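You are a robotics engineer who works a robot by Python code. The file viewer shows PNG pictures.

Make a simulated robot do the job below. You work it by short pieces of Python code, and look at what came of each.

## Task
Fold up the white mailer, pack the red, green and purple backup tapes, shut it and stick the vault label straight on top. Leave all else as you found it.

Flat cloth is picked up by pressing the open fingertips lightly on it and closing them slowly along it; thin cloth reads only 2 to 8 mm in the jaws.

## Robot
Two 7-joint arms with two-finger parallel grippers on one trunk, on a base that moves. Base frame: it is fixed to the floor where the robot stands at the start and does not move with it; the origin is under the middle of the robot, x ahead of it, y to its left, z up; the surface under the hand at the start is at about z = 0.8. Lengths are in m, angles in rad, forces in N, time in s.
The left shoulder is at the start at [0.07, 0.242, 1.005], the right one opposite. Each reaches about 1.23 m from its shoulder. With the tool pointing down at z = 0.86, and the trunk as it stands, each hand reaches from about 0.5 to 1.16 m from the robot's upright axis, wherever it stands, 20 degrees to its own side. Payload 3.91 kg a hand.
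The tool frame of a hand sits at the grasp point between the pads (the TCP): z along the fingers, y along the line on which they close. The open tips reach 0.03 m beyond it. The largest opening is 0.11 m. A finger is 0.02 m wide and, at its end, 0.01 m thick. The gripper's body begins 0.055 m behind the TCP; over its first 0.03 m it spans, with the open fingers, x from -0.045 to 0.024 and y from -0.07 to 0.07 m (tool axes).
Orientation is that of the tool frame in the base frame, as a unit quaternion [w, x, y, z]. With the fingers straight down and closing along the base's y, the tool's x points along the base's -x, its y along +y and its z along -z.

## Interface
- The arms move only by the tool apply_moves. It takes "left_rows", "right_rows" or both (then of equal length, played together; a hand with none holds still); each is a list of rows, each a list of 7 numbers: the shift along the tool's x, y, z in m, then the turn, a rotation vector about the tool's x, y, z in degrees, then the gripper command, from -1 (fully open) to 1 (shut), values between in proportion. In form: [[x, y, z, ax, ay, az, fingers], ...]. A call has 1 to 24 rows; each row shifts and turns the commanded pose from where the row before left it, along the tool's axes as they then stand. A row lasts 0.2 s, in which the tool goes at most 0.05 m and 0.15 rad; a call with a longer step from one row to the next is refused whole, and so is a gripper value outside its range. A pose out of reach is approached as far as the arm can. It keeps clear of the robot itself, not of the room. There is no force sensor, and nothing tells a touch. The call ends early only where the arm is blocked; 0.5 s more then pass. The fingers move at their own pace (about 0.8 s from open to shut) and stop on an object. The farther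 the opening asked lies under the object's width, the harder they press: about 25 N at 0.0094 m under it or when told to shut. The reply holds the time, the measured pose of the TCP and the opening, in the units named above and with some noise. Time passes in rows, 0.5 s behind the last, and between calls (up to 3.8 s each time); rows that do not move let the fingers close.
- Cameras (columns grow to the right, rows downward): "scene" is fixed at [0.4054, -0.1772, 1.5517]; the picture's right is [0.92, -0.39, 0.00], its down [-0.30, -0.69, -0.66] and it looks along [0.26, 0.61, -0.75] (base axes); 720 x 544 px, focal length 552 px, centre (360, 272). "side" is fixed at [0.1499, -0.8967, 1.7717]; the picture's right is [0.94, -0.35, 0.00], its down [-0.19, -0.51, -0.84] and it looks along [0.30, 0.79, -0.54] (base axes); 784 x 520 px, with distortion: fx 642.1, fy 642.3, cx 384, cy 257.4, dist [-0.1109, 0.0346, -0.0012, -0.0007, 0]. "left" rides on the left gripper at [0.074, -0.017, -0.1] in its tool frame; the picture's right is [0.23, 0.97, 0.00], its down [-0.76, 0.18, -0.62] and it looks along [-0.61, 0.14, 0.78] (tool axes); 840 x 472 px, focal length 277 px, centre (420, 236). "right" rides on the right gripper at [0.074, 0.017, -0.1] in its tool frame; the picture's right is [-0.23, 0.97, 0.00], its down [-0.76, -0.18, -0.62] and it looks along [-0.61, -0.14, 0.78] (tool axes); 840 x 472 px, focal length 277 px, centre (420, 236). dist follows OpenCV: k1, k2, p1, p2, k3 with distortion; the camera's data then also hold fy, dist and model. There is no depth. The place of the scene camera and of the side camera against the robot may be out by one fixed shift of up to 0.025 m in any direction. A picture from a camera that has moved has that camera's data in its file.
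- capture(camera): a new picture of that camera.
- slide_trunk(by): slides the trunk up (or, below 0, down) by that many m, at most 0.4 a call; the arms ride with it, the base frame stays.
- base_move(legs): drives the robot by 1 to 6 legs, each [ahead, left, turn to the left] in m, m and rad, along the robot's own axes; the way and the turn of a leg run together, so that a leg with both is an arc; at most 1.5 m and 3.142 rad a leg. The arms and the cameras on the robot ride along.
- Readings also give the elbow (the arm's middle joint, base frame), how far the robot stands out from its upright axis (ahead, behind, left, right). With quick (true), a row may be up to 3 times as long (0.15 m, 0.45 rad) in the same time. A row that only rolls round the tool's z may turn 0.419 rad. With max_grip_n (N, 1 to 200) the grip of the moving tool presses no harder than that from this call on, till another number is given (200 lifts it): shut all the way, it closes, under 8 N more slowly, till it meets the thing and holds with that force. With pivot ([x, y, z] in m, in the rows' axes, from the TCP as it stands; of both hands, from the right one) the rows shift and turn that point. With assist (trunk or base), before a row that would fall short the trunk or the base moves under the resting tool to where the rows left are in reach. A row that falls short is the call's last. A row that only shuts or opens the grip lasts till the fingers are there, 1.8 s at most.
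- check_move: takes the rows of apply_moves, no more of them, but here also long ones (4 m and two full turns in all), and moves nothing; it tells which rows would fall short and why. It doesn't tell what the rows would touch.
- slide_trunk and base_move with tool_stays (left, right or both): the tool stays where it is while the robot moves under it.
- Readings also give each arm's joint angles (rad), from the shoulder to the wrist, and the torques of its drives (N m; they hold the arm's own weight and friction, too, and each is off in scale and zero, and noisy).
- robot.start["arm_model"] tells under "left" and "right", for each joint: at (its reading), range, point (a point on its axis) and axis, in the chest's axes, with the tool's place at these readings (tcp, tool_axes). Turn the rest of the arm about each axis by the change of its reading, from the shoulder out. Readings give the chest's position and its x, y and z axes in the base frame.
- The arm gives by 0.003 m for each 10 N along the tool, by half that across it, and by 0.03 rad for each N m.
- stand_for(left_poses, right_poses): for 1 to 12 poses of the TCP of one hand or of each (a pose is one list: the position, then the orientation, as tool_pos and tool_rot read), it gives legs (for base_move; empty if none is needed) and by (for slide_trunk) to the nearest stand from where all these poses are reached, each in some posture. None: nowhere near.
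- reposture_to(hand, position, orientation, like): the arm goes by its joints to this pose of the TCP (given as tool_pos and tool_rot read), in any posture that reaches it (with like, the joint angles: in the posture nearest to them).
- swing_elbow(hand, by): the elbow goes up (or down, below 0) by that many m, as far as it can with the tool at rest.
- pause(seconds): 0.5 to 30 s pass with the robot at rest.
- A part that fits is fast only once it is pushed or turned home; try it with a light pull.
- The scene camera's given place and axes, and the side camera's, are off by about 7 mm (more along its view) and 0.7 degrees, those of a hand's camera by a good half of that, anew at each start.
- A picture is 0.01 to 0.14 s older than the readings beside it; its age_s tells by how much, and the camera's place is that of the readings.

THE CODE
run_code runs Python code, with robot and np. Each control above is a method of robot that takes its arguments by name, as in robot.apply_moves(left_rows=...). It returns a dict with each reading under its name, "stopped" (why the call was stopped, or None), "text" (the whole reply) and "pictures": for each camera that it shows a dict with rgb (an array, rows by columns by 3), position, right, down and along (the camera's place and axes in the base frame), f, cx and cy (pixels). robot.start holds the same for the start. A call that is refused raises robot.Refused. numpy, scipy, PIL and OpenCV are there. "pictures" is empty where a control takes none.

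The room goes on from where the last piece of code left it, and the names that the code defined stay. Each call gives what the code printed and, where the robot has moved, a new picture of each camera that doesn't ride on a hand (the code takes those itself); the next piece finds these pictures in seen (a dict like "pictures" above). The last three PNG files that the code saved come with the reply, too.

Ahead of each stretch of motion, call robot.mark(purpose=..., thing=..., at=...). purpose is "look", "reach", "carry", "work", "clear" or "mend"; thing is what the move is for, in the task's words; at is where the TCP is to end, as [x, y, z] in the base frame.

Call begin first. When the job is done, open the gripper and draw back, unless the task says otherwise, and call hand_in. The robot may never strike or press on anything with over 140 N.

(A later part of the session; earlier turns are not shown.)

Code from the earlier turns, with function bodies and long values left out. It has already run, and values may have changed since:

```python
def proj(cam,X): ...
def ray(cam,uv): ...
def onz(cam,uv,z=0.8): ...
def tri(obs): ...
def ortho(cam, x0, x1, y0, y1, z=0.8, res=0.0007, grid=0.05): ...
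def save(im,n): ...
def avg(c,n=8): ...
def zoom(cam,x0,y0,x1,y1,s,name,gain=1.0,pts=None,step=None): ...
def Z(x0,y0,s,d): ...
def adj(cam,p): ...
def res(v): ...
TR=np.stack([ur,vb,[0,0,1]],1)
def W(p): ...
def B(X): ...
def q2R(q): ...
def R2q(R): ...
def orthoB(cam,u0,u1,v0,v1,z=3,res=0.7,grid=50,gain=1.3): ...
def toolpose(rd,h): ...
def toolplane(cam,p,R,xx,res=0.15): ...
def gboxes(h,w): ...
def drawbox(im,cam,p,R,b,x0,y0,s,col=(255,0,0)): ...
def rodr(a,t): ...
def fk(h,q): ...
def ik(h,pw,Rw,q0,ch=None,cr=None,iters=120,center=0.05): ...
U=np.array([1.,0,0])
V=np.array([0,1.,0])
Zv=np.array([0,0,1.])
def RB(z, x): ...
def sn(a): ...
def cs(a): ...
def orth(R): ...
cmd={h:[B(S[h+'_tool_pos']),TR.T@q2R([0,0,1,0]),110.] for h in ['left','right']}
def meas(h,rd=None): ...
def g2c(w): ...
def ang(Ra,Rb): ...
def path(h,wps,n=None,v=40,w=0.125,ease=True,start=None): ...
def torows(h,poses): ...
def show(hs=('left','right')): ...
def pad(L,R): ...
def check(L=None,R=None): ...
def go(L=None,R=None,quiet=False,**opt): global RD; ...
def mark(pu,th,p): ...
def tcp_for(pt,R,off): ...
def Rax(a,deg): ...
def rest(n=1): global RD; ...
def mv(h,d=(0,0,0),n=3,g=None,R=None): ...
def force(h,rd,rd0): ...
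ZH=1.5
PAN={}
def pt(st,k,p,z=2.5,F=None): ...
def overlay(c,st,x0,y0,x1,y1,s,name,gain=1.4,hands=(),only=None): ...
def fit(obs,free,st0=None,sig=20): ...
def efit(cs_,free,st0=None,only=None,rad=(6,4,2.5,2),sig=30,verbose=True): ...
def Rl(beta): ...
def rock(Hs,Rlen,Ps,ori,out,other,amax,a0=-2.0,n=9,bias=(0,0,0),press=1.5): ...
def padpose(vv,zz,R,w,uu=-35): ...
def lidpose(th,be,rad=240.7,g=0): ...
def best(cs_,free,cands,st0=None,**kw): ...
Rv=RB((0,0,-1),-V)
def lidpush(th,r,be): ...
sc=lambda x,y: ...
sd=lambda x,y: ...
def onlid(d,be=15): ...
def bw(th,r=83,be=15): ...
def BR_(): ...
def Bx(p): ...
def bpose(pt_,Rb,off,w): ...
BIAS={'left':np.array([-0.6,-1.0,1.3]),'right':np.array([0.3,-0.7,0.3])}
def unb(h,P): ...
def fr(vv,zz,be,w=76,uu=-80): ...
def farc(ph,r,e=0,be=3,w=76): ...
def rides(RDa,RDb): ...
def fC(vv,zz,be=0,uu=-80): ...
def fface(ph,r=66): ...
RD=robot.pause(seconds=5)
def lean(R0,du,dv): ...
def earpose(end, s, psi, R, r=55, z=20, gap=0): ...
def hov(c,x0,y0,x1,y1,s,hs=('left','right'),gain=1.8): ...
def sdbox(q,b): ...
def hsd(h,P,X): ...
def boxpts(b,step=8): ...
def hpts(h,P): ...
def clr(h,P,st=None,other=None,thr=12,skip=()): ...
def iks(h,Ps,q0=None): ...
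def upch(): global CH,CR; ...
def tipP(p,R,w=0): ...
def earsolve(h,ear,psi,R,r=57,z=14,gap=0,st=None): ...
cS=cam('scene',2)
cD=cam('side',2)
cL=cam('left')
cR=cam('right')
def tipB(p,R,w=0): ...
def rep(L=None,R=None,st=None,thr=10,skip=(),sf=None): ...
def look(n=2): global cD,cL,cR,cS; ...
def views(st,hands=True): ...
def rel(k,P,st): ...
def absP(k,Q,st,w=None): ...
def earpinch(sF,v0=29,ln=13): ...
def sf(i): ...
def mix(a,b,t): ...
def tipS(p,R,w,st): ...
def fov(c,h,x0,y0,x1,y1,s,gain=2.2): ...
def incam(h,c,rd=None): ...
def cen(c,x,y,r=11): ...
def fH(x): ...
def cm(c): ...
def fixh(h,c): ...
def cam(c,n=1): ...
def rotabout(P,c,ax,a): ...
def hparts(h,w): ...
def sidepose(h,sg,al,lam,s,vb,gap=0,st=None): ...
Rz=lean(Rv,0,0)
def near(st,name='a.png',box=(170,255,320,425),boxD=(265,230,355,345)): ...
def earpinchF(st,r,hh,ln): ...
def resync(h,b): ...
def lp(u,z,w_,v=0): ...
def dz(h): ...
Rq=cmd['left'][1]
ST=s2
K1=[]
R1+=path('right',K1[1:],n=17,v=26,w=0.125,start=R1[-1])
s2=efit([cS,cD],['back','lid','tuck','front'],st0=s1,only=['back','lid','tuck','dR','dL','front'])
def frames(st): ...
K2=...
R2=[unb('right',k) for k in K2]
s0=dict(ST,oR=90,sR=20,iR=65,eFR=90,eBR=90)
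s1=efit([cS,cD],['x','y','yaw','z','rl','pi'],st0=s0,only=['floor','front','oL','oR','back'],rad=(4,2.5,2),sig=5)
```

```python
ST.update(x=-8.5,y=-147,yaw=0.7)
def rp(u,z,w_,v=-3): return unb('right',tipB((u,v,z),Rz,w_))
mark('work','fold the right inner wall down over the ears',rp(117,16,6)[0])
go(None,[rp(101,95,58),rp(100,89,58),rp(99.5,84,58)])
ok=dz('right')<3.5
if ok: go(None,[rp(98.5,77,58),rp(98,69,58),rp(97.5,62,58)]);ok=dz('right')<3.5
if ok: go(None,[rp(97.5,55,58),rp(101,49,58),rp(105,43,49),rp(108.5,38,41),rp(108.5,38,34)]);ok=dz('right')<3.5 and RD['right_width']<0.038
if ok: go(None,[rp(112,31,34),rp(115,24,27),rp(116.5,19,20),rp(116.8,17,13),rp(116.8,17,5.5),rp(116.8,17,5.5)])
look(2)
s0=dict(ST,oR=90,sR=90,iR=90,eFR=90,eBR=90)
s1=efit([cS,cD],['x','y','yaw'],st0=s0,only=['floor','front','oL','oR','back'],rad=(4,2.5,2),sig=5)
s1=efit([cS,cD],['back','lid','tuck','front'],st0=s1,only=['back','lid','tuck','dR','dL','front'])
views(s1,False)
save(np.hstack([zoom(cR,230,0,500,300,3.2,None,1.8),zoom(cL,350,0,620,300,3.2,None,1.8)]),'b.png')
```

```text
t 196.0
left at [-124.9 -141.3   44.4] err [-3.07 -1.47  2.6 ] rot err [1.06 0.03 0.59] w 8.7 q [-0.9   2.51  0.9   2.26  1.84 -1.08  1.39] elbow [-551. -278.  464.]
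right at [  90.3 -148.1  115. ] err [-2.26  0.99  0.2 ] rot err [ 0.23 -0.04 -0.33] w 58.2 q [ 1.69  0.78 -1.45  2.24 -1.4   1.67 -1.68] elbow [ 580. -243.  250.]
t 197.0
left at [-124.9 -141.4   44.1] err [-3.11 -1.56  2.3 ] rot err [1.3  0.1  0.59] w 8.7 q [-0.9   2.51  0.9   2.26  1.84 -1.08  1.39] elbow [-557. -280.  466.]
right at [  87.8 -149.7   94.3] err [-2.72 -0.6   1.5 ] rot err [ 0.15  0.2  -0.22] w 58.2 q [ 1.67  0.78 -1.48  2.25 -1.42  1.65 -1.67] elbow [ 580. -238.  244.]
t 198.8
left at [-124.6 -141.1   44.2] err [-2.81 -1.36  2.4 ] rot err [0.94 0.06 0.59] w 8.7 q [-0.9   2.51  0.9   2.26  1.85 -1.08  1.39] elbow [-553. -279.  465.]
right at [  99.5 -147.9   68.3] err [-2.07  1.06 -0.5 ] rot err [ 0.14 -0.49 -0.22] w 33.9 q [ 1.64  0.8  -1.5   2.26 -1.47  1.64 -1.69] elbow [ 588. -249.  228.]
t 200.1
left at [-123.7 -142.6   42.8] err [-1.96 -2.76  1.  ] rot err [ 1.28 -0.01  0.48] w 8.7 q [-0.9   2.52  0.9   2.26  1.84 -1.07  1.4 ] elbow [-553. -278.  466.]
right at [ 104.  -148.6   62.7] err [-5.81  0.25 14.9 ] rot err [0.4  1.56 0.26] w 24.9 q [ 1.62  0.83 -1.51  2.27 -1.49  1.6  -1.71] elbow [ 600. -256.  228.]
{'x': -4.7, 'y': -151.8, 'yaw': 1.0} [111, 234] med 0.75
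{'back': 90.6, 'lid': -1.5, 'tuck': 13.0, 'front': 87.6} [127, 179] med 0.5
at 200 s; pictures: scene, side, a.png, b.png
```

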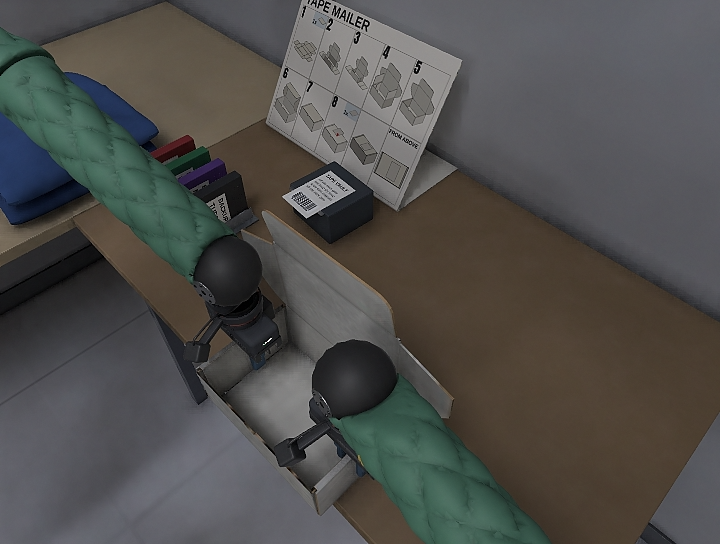

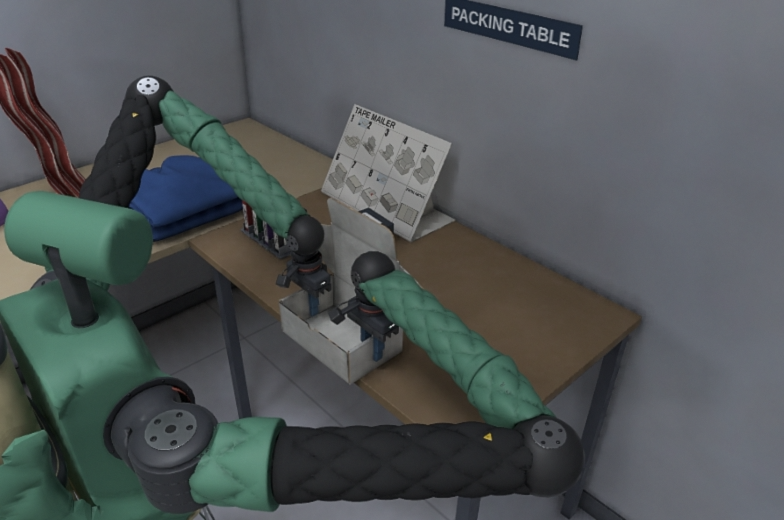

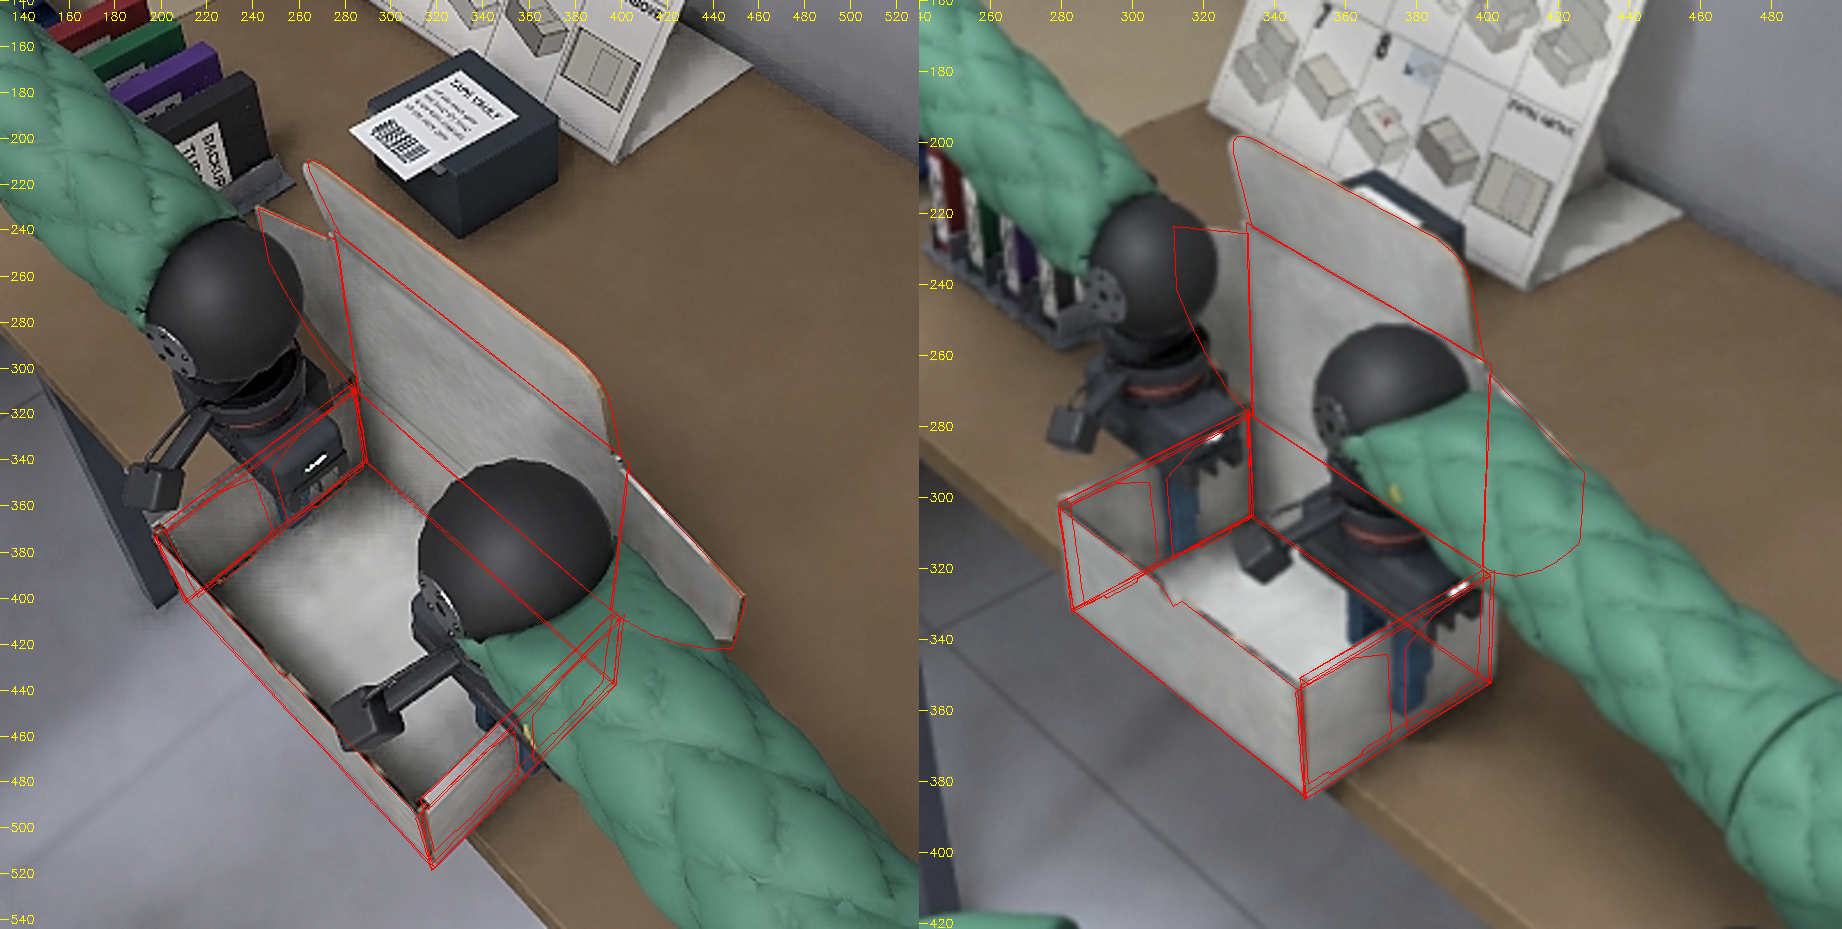

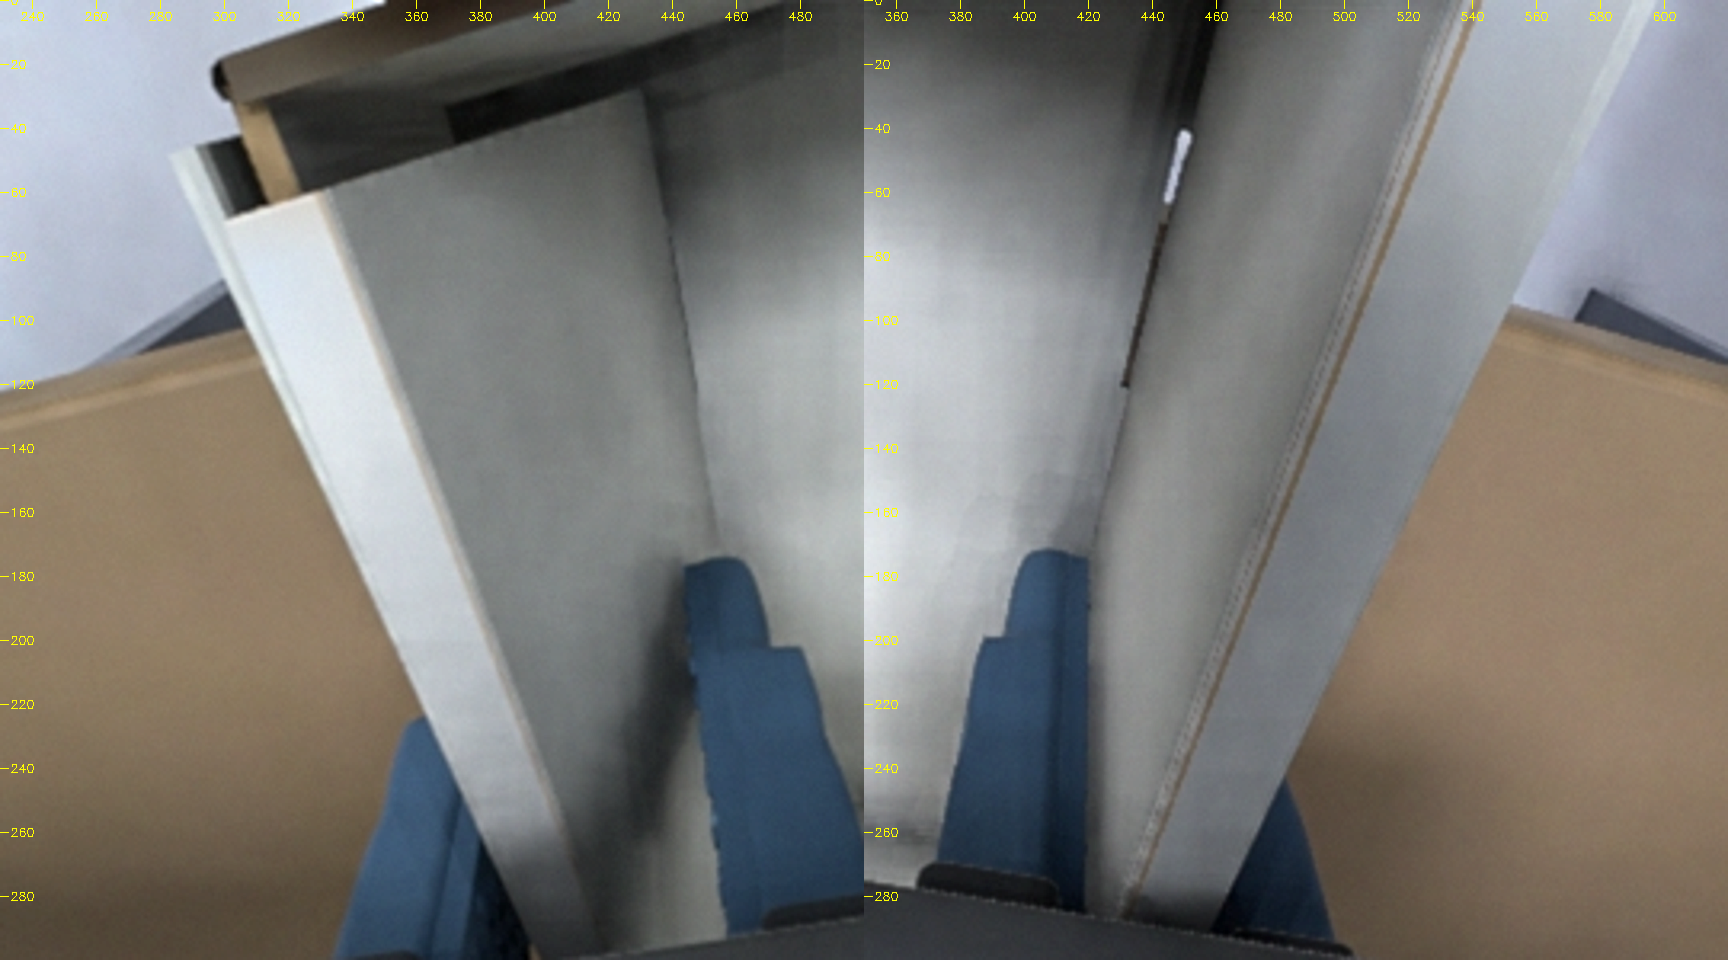

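```python
pR=cmd['right'][0].copy();RqR=cmd['right'][1]
mark('work','press the right inner wall out against the ears',pR+[0,0,18])
go(None,[[pR+[0,0,10],RqR,5.5],[pR+[0,0,17],RqR,5.5],[pR+[0,0,18],RqR,5.5],[pR+[0,0,18],RqR,5.5]])
look(2)
save(np.hstack([zoom(cR,230,0,500,300,3.2,None,1.8),zoom(cL,350,0,620,300,3.2,None,1.8)]),'b.png')
```

```text
t 201.5
left at [-124.6 -141.5   43.6] err [-2.83 -1.67  1.8 ] rot err [ 0.43 -0.2   0.25] w 8.7 q [-0.9   2.51  0.9   2.26  1.85 -1.07  1.38] elbow [-554. -277.  464.]
right at [ 108.5 -148.1   66.6] err [-1.33  0.76  0.8 ] rot err [0.03 0.81 0.01] w 16.0 q [ 1.63  0.83 -1.5   2.27 -1.48  1.62 -1.71] elbow [ 600. -257.  227.]
at 202 s; pictures: scene, side, b.png
```

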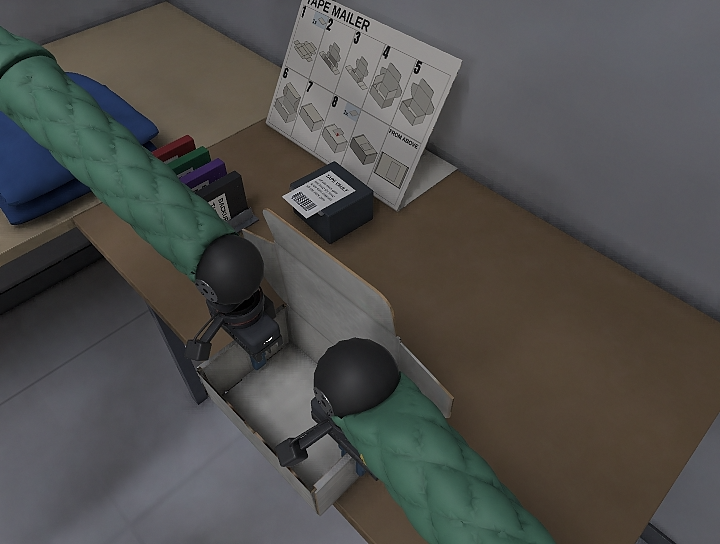

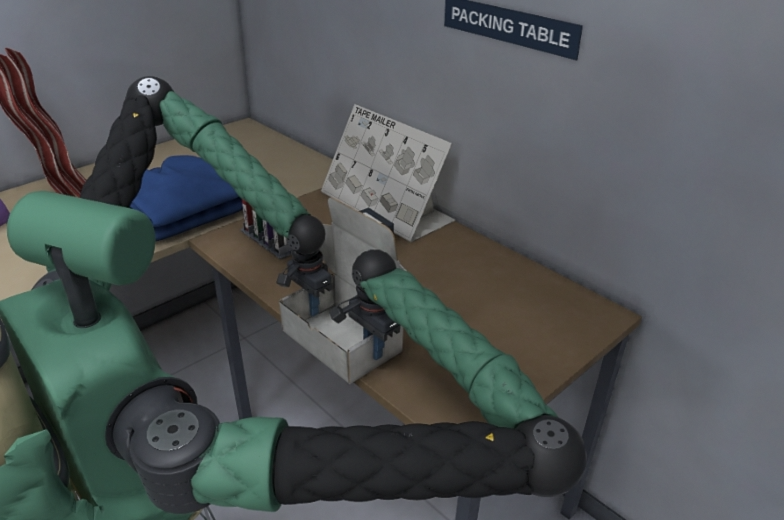

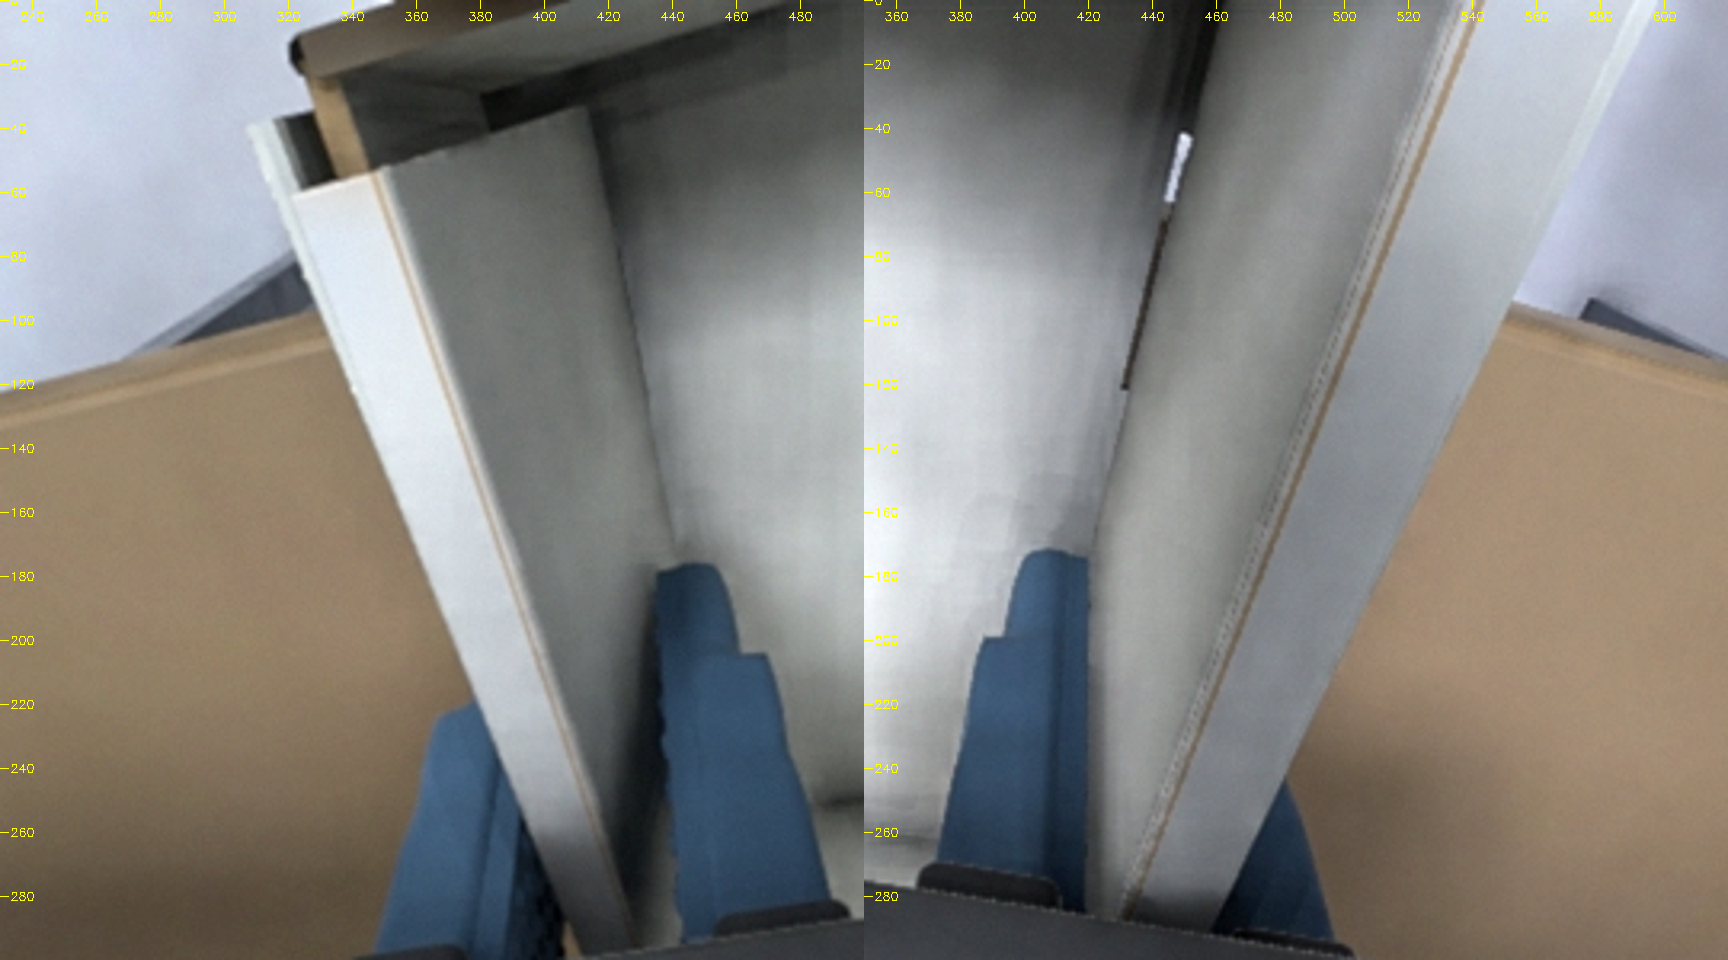

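```python
look(1);print('w',robot.capture(camera='right').get('right_width'))
p1=cmd['right'][0].copy()
mark('work','press the right inner wall out against the ears',p1+[0,0,-16])
go(None,[[p1,RqR,22],[p1+[-1,0,-3],RqR,22],[p1+[-1,0,-12],RqR,22],[p1+[-1,0,-17],RqR,22]])
if dz('right')<5:
    p2=cmd['right'][0]+[0,0,max(0,dz('right'))]
    go(None,[[p2,RqR,0],[p2+[1,0,1],RqR,0],[p2+[1,0,2],RqR,0],[p2+[1,0,2],RqR,0]])
look(2)
save(np.hstack([zoom(cR,230,0,500,300,3.2,None,1.8),zoom(cL,350,0,620,300,3.2,None,1.8)]),'b.png')
```

```text
w None
t 202.9
left at [-125.4 -141.6   43.8] err [-3.62 -1.79  2.  ] rot err [0.47 0.03 0.12] w 8.7 q [-0.9   2.51  0.9   2.26  1.85 -1.08  1.38] elbow [-556. -277.  468.]
right at [ 107.  -147.8   49.7] err [-1.8   1.11  0.9 ] rot err [ 0.32 -0.17  0.01] w 22.1 q [ 1.61  0.82 -1.52  2.27 -1.51  1.62 -1.7 ] elbow [ 596. -252.  222.]
t 204.1
left at [-126.4 -141.5   42.1] err [-4.67 -1.71  0.3 ] rot err [ 0.34 -0.06  0.12] w 8.7 q [-0.9   2.51  0.9   2.26  1.85 -1.08  1.38] elbow [-555. -278.  466.]
right at [ 109.2 -148.6   51.9] err [-0.65  0.28  0.2 ] rot err [ 0.16 -0.38 -0.22] w 8.9 q [ 1.61  0.82 -1.52  2.27 -1.51  1.62 -1.7 ] elbow [ 595. -253.  222.]
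at 204 s; pictures: scene, side, b.png
```

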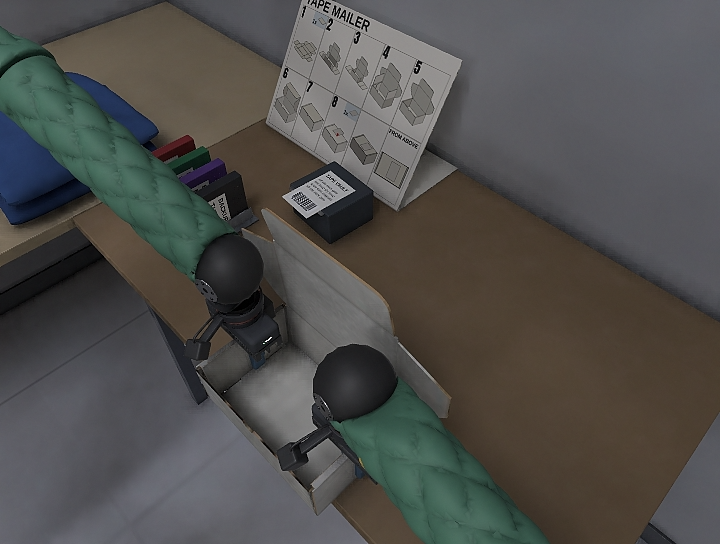

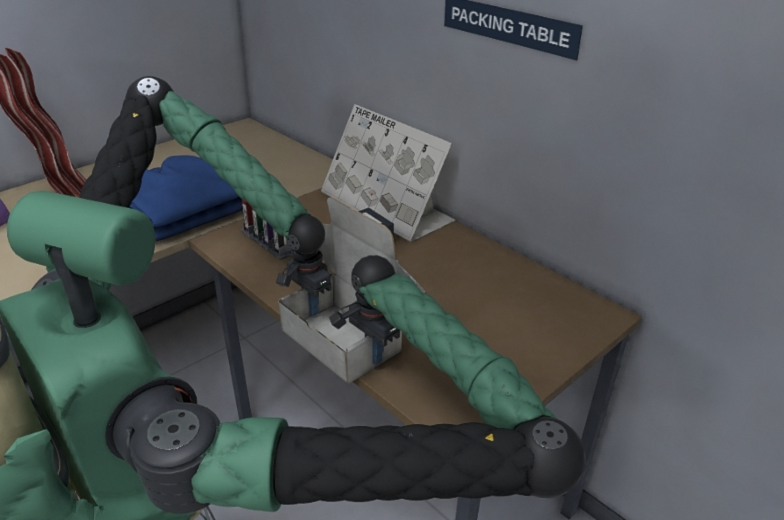

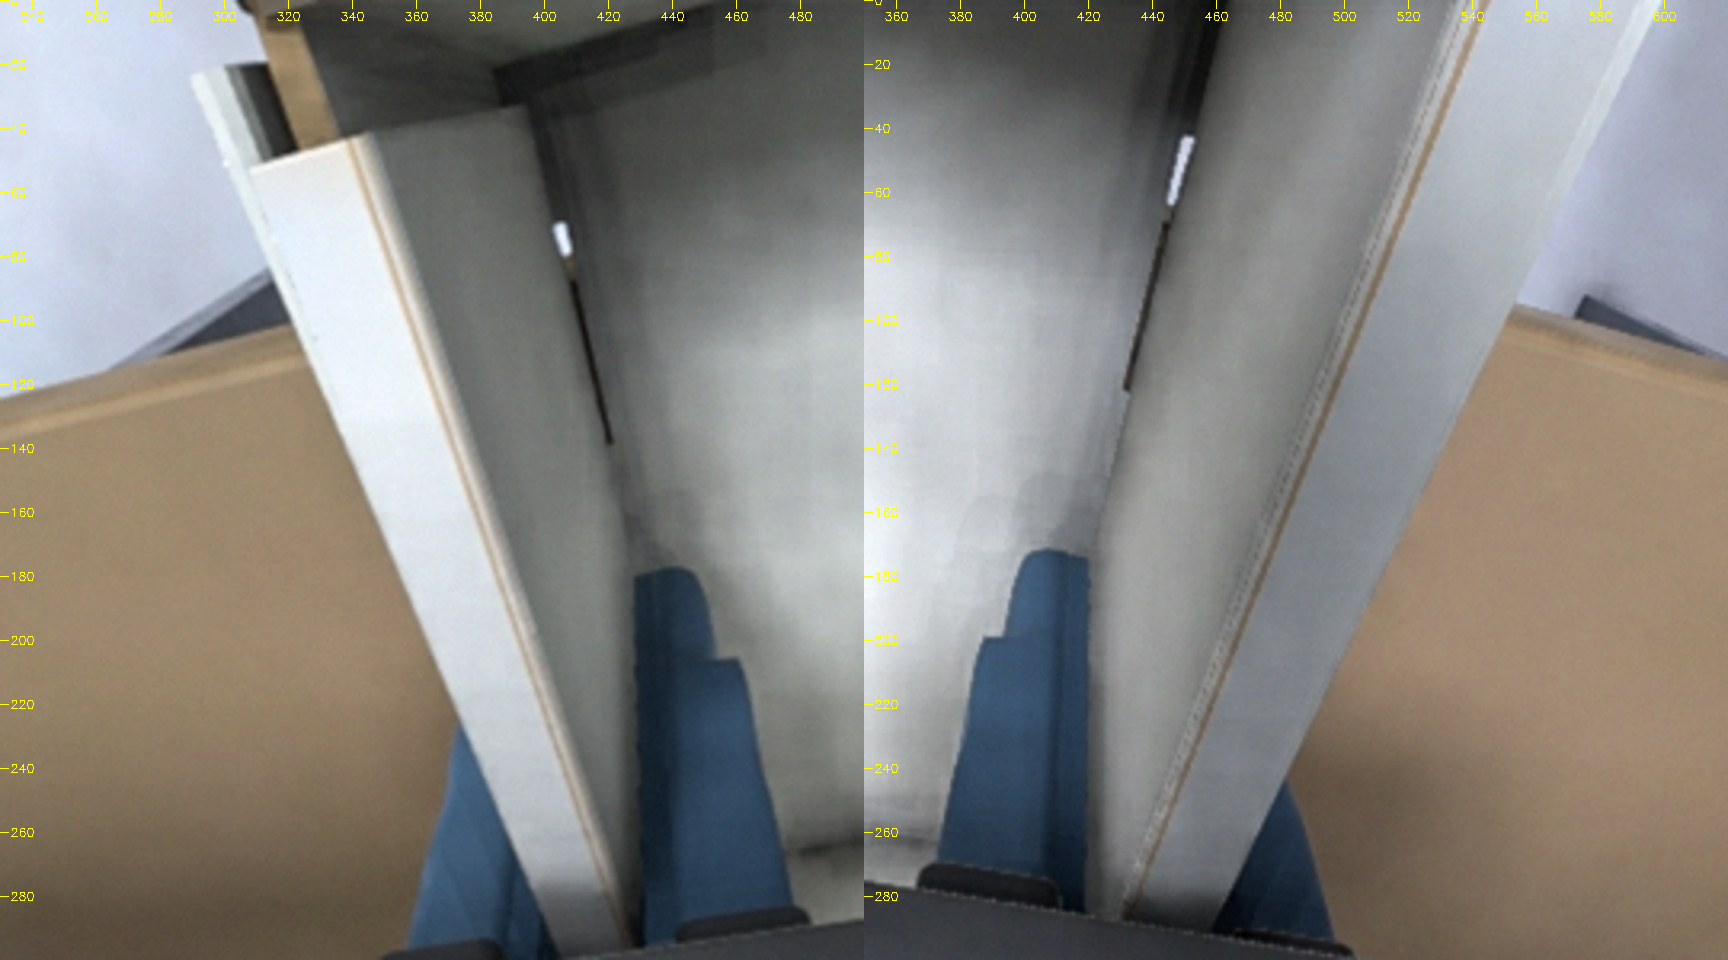

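```python
p2=cmd['right'][0].copy()
mark('work','press the top of the right wall down so its tabs lock',[p2[0],p2[1],27])
go(None,[[p2,RqR,6],[p2+[0,0,-6],RqR,6],[p2+[0,0,-13],RqR,6],[p2+[0,0,-19],RqR,6],[p2+[0,0,-24],RqR,6],[p2+[0,0,-24],RqR,6]])
look(2);print(cR['tool'][0]);c1=cR
save(np.hstack([zoom(cR,230,0,500,300,3.2,None,1.8),zoom(cL,350,0,620,300,3.2,None,1.8)]),'b.png')
```

```text
t 205.5
left at [-126.5 -141.9   41.9] err [-4.72 -2.12  0.1 ] rot err [0.51 0.25 0.25] w 8.7 q [-0.91  2.51  0.9   2.25  1.85 -1.08  1.38] elbow [-554. -276.  465.]
right at [ 108.8 -148.7   36.8] err [-1.   0.2  9.1] rot err [ 0.18 -0.27 -0.44] w 9.5 q [ 1.59  0.82 -1.53  2.27 -1.53  1.61 -1.7 ] elbow [ 597. -253.  210.]
[ 109.8556 -147.876    35.7021]
at 206 s; pictures: scene, side, b.png
```

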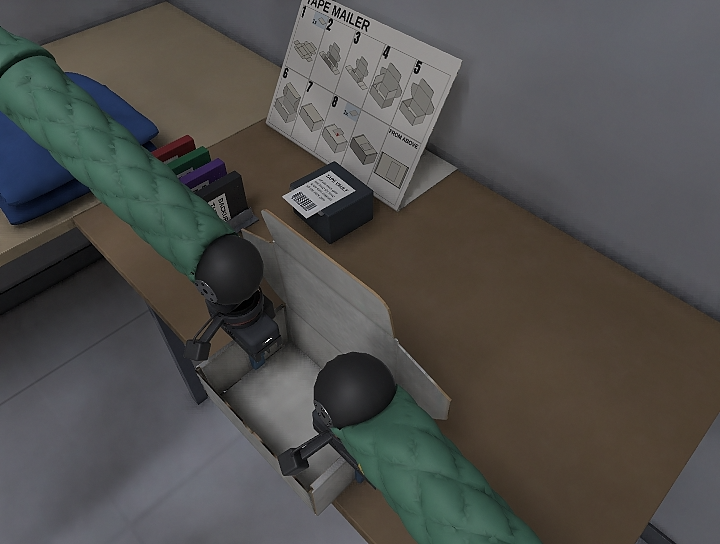

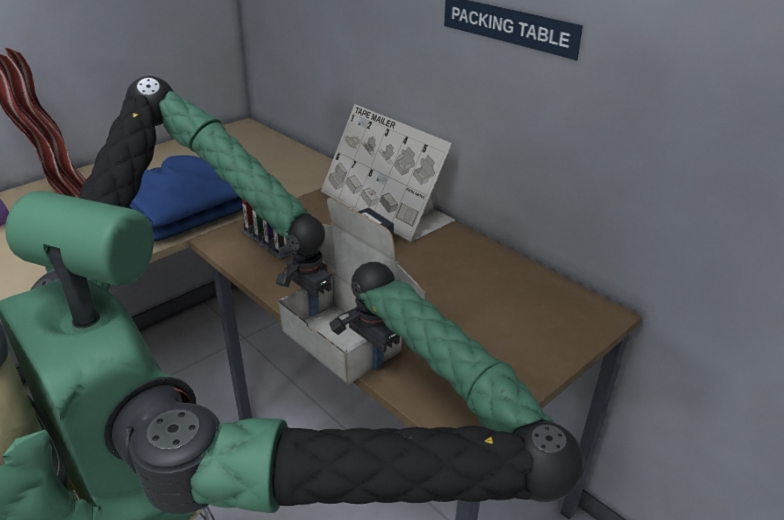

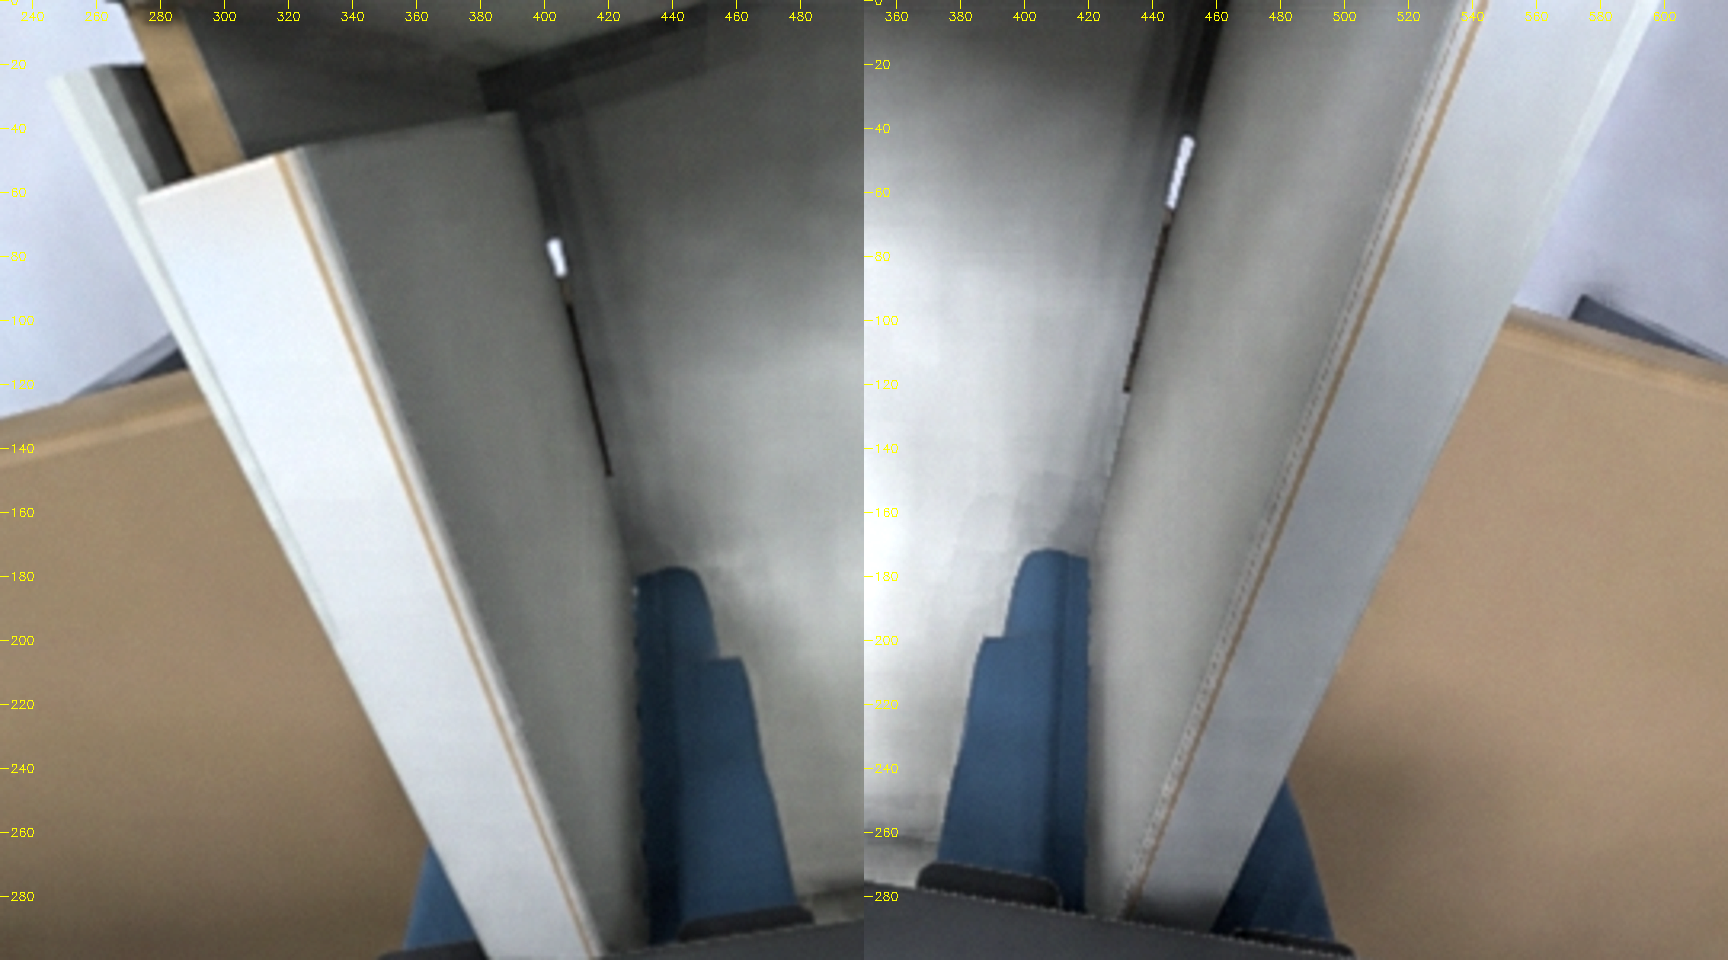

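```python
p2=cmd['right'][0].copy()
mark('work','check that the right tabs hold',p2+[0,0,20])
go(None,[[p2+[0,0,8],RqR,6],[p2+[0,0,11],RqR,17],[p2+[0,0,17],RqR,30],[p2+[0,0,24],RqR,30]])
look(2)
save(np.hstack([zoom(c1,230,0,500,300,3.2,None,1.8),zoom(cR,230,0,500,300,3.2,None,1.8)]),'b.png')
s0=dict(ST,oR=90,sR=90,iR=90,eFR=90,eBR=90,front=89,back=89,lid=3,tuck=9)
s1=efit([cS,cD],['x','y','yaw','back','lid','tuck'],st0=s0,only=['floor','front','oL','oR','back','lid','tuck','dL','dR'],rad=(4,2.5,2),sig=5)
views(s1,False)
```

```text
t 207.2
left at [-125.9 -141.4   41.9] err [-4.09 -1.61  0.1 ] rot err [0.38 0.16 0.37] w 8.7 q [-0.91  2.51  0.91  2.25  1.85 -1.08  1.38] elbow [-553. -275.  464.]
right at [ 108.9 -148.8   51.2] err [-0.95  0.07 -0.5 ] rot err [-0.04 -0.23 -0.44] w 30.4 q [ 1.62  0.82 -1.52  2.27 -1.5   1.62 -1.7 ] elbow [ 599. -253.  221.]
{'x': -8.3, 'y': -151.4, 'yaw': 0.5, 'back': 86.4, 'lid': 6.0, 'tuck': 9.0} [160, 253] med 0.51
at 207 s; pictures: scene, side, b.png, a.png
```

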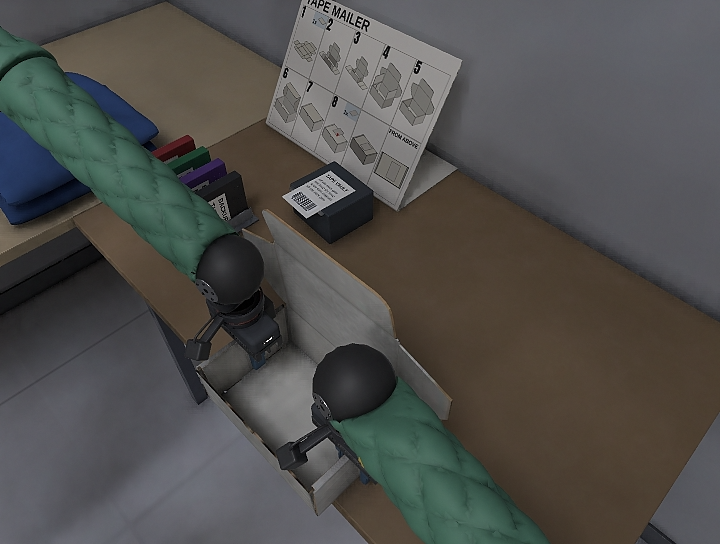

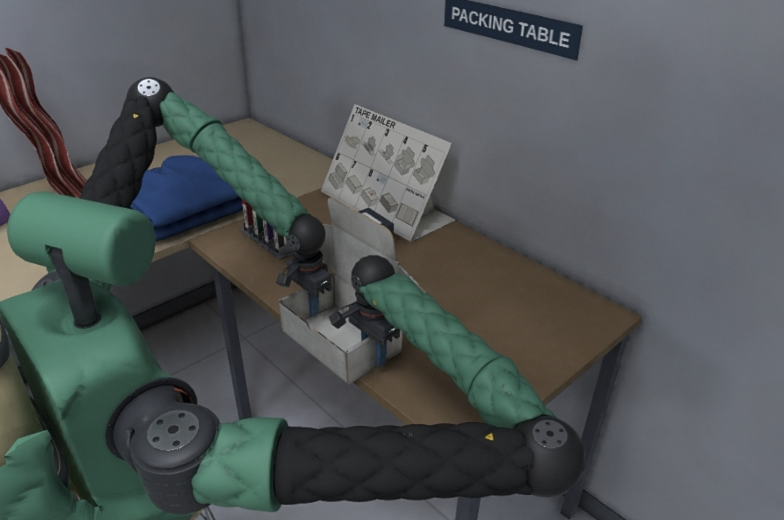

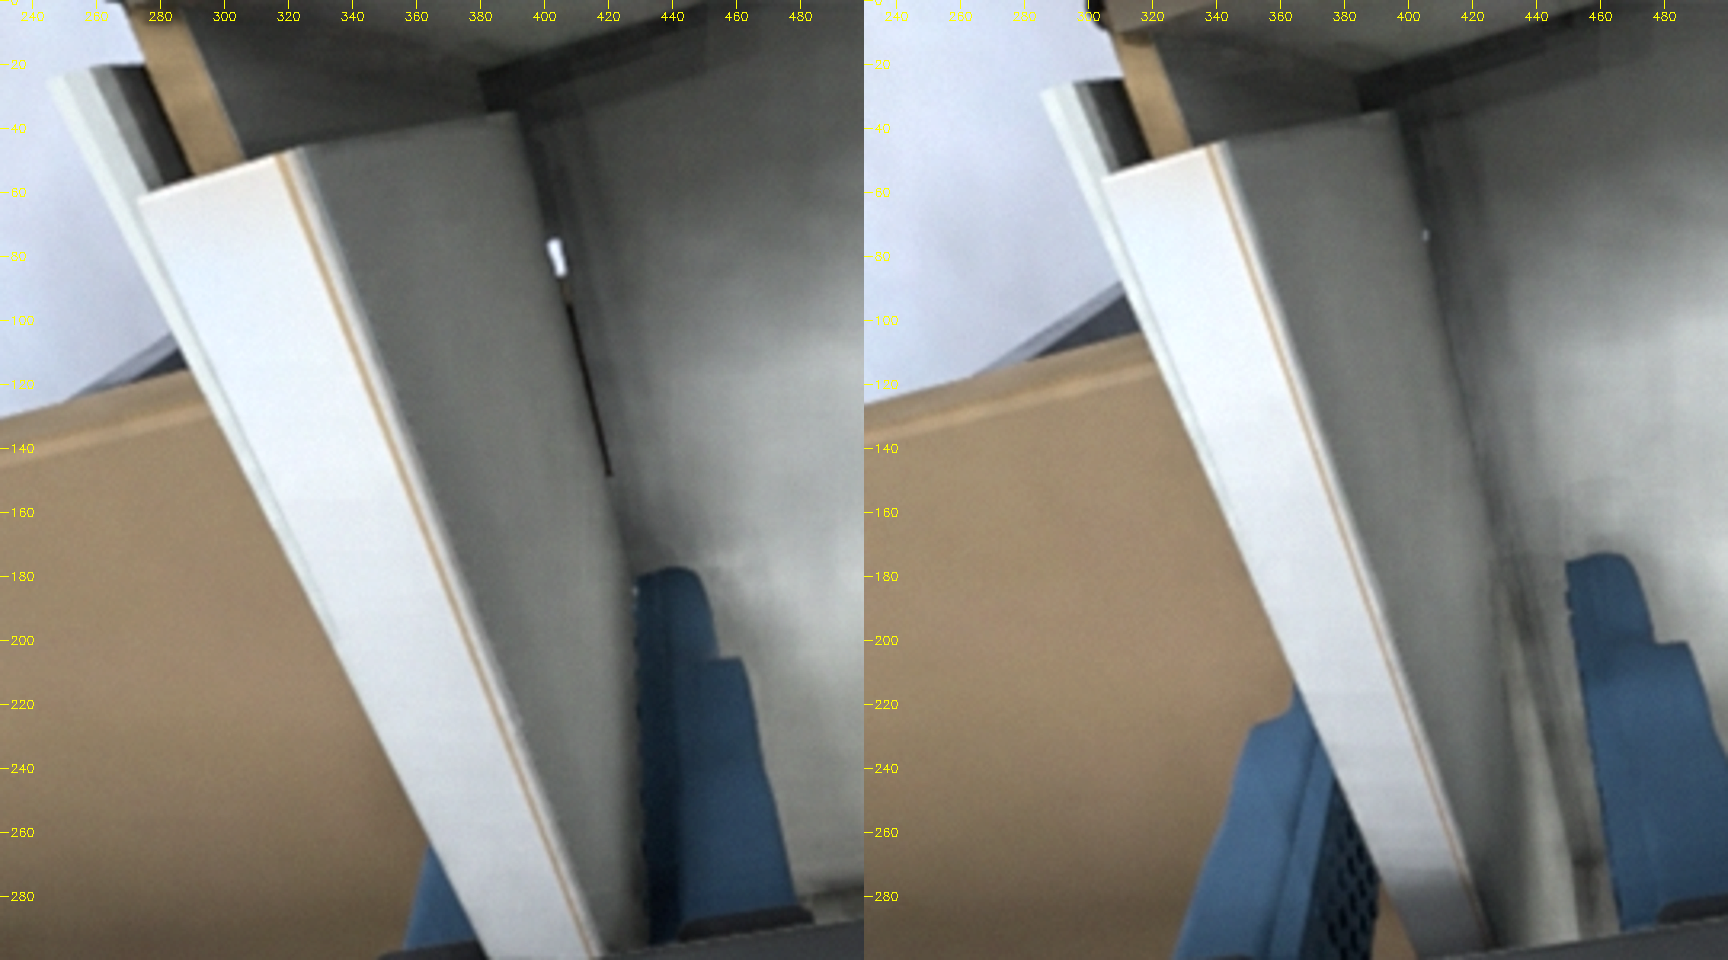

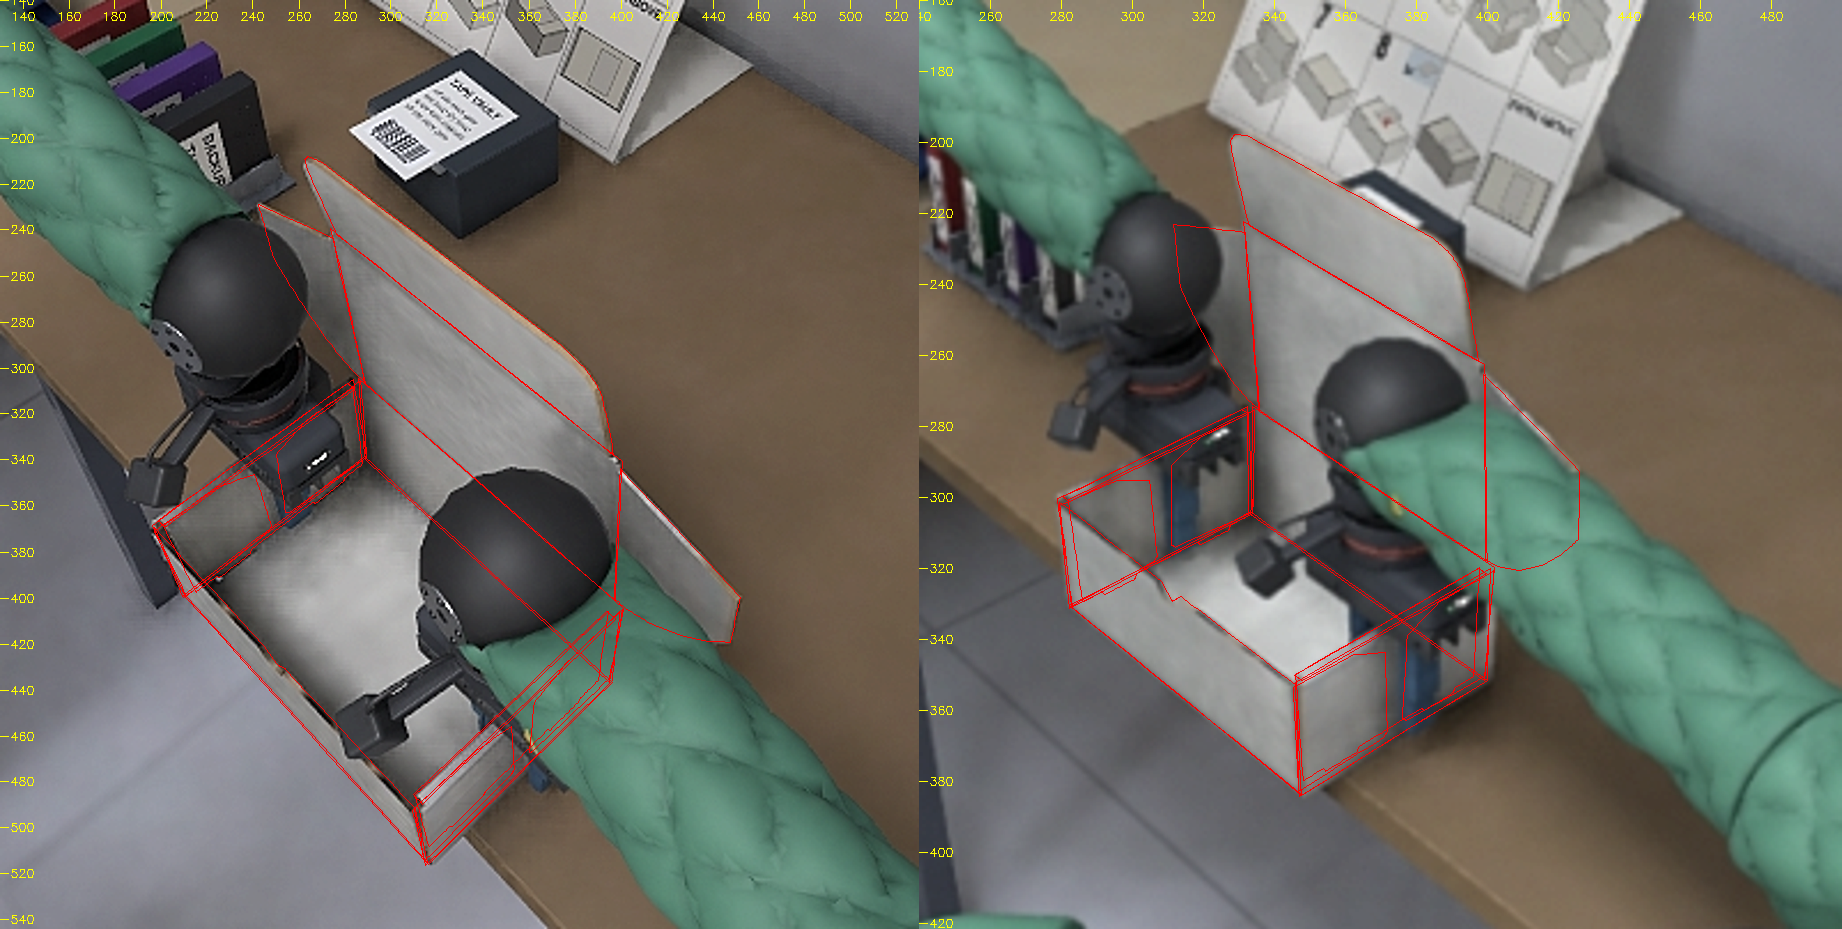

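```python
ST=s1;upch()
def Rrack(lam,camup=True): return RB((sn(lam),0,-cs(lam)),(0,0,1) if camup else (0,0,-1))
q0=np.array(RD['left_joint angles'])
def ikpath(h,Ps,q0,n=14):
    out=[];q=q0;prev=cmd[h]
    for P in Ps:
        for X in path(h,[P],n=n,start=prev,ease=False): q,e,m,el=ik(h,W(X[0]),TR@X[1],q,iters=25)
        q,e,m,el=ik(h,W(P[0]),TR@P[1],q,iters=60);prev=P;print((P[0]+30*P[1][:,2]).round(0),q.round(2),'e %.4f m %.2f'%(e,m),B(el).round(0))
    return q
for lam in (60,70):
  for camup in (True,False):
    print('lam',lam,camup)
    Pr=tipP((-556,0,72),Rrack(lam,camup),110);Pr2=tipP((-452,0,72),Rrack(lam,camup),110)
    Pb=tipP((-65,35,8),lean(Rv if camup else Rax(Zv,179)@Rv,0,-(90-lam)),110)
    ikpath('left',[tipP((-160,20,150),Rv,30),Pr,Pr2,Pb],q0)
save(zoom(cS,0,50,280,270,5,None,1.6),'a.png');save(zoom(cD,90,130,330,280,6,None,1.5),'b.png')
```

```text
lam 60 True
[-160.   20.  150.] [-0.92  2.49  1.04  1.83  2.04 -1.36  0.99] e 0.0000 m 0.07 [-554. -276.  460.]
[-556.    0.   72.] [-0.91  1.86  0.68  1.49  2.85 -1.36  1.42] e 0.0000 m 0.01 [-764. -488.  291.]
[-452.    0.   72.] [-0.93  1.9   0.72  1.67  2.85 -1.18  1.5 ] e 0.0000 m 0.01 [-757. -473.  300.]
[-65.  35.   8.] [-1.15  2.57  1.08  2.05  1.21 -1.14  1.6 ] e 0.0088 m 0.00 [-519. -209.  380.]
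lam 60 False
[-160.   20.  150.] [-0.92  2.49  1.04  1.83  2.04 -1.36  0.99] e 0.0000 m 0.07 [-554. -276.  460.]
[-556.    0.   72.] [-0.93  1.85  0.71  1.49  2.84 -1.36 -1.71] e 0.0000 m 0.02 [-765. -489.  287.]
[-452.    0.   72.] [-0.93  1.89  0.72  1.67  2.85 -1.18 -1.64] e 0.0000 m 0.01 [-758. -473.  300.]
[-65.  35.   8.] [-1.15  2.57  1.08  2.05  1.21 -1.14 -1.56] e 0.0088 m 0.00 [-519. -209.  380.]
lam 70 True
[-160.   20.  150.] [-0.92  2.49  1.04  1.83  2.04 -1.36  0.99] e 0.0000 m 0.07 [-554. -276.  460.]
[-556.    0.   72.] [-1.15  1.81  0.97  1.46  2.86 -1.42  1.4 ] e 0.0261 m 0.00 [-771. -492.  251.]
[-452.    0.   72.] [-1.15  1.84  0.99  1.64  2.86 -1.22  1.46] e 0.0287 m 0.00 [-766. -479.  257.]
[-65.  35.   8.] [-1.15  2.57  1.1   1.98  1.44 -1.15  1.44] e 0.0153 m 0.00 [-519. -209.  380.]
lam 70 False
[-160.   20.  150.] [-0.92  2.49  1.04  1.83  2.04 -1.36  0.99] e 0.0000 m 0.07 [-554. -276.  460.]
[-556.    0.   72.] [-1.15  1.81  0.97  1.46  2.86 -1.42 -1.74] e 0.0261 m 0.00 [-771. -492.  251.]
[-452.    0.   72.] [-1.15  1.84  0.99  1.64  2.86 -1.22 -1.68] e 0.0287 m 0.00 [-766. -479.  257.]
[-65.  35.   8.] [-1.15  2.57  1.1   1.98  1.44 -1.15 -1.72] e 0.0153 m 0.00 [-519. -209.  380.]
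at 207 s; pictures: a.png, b.png
```

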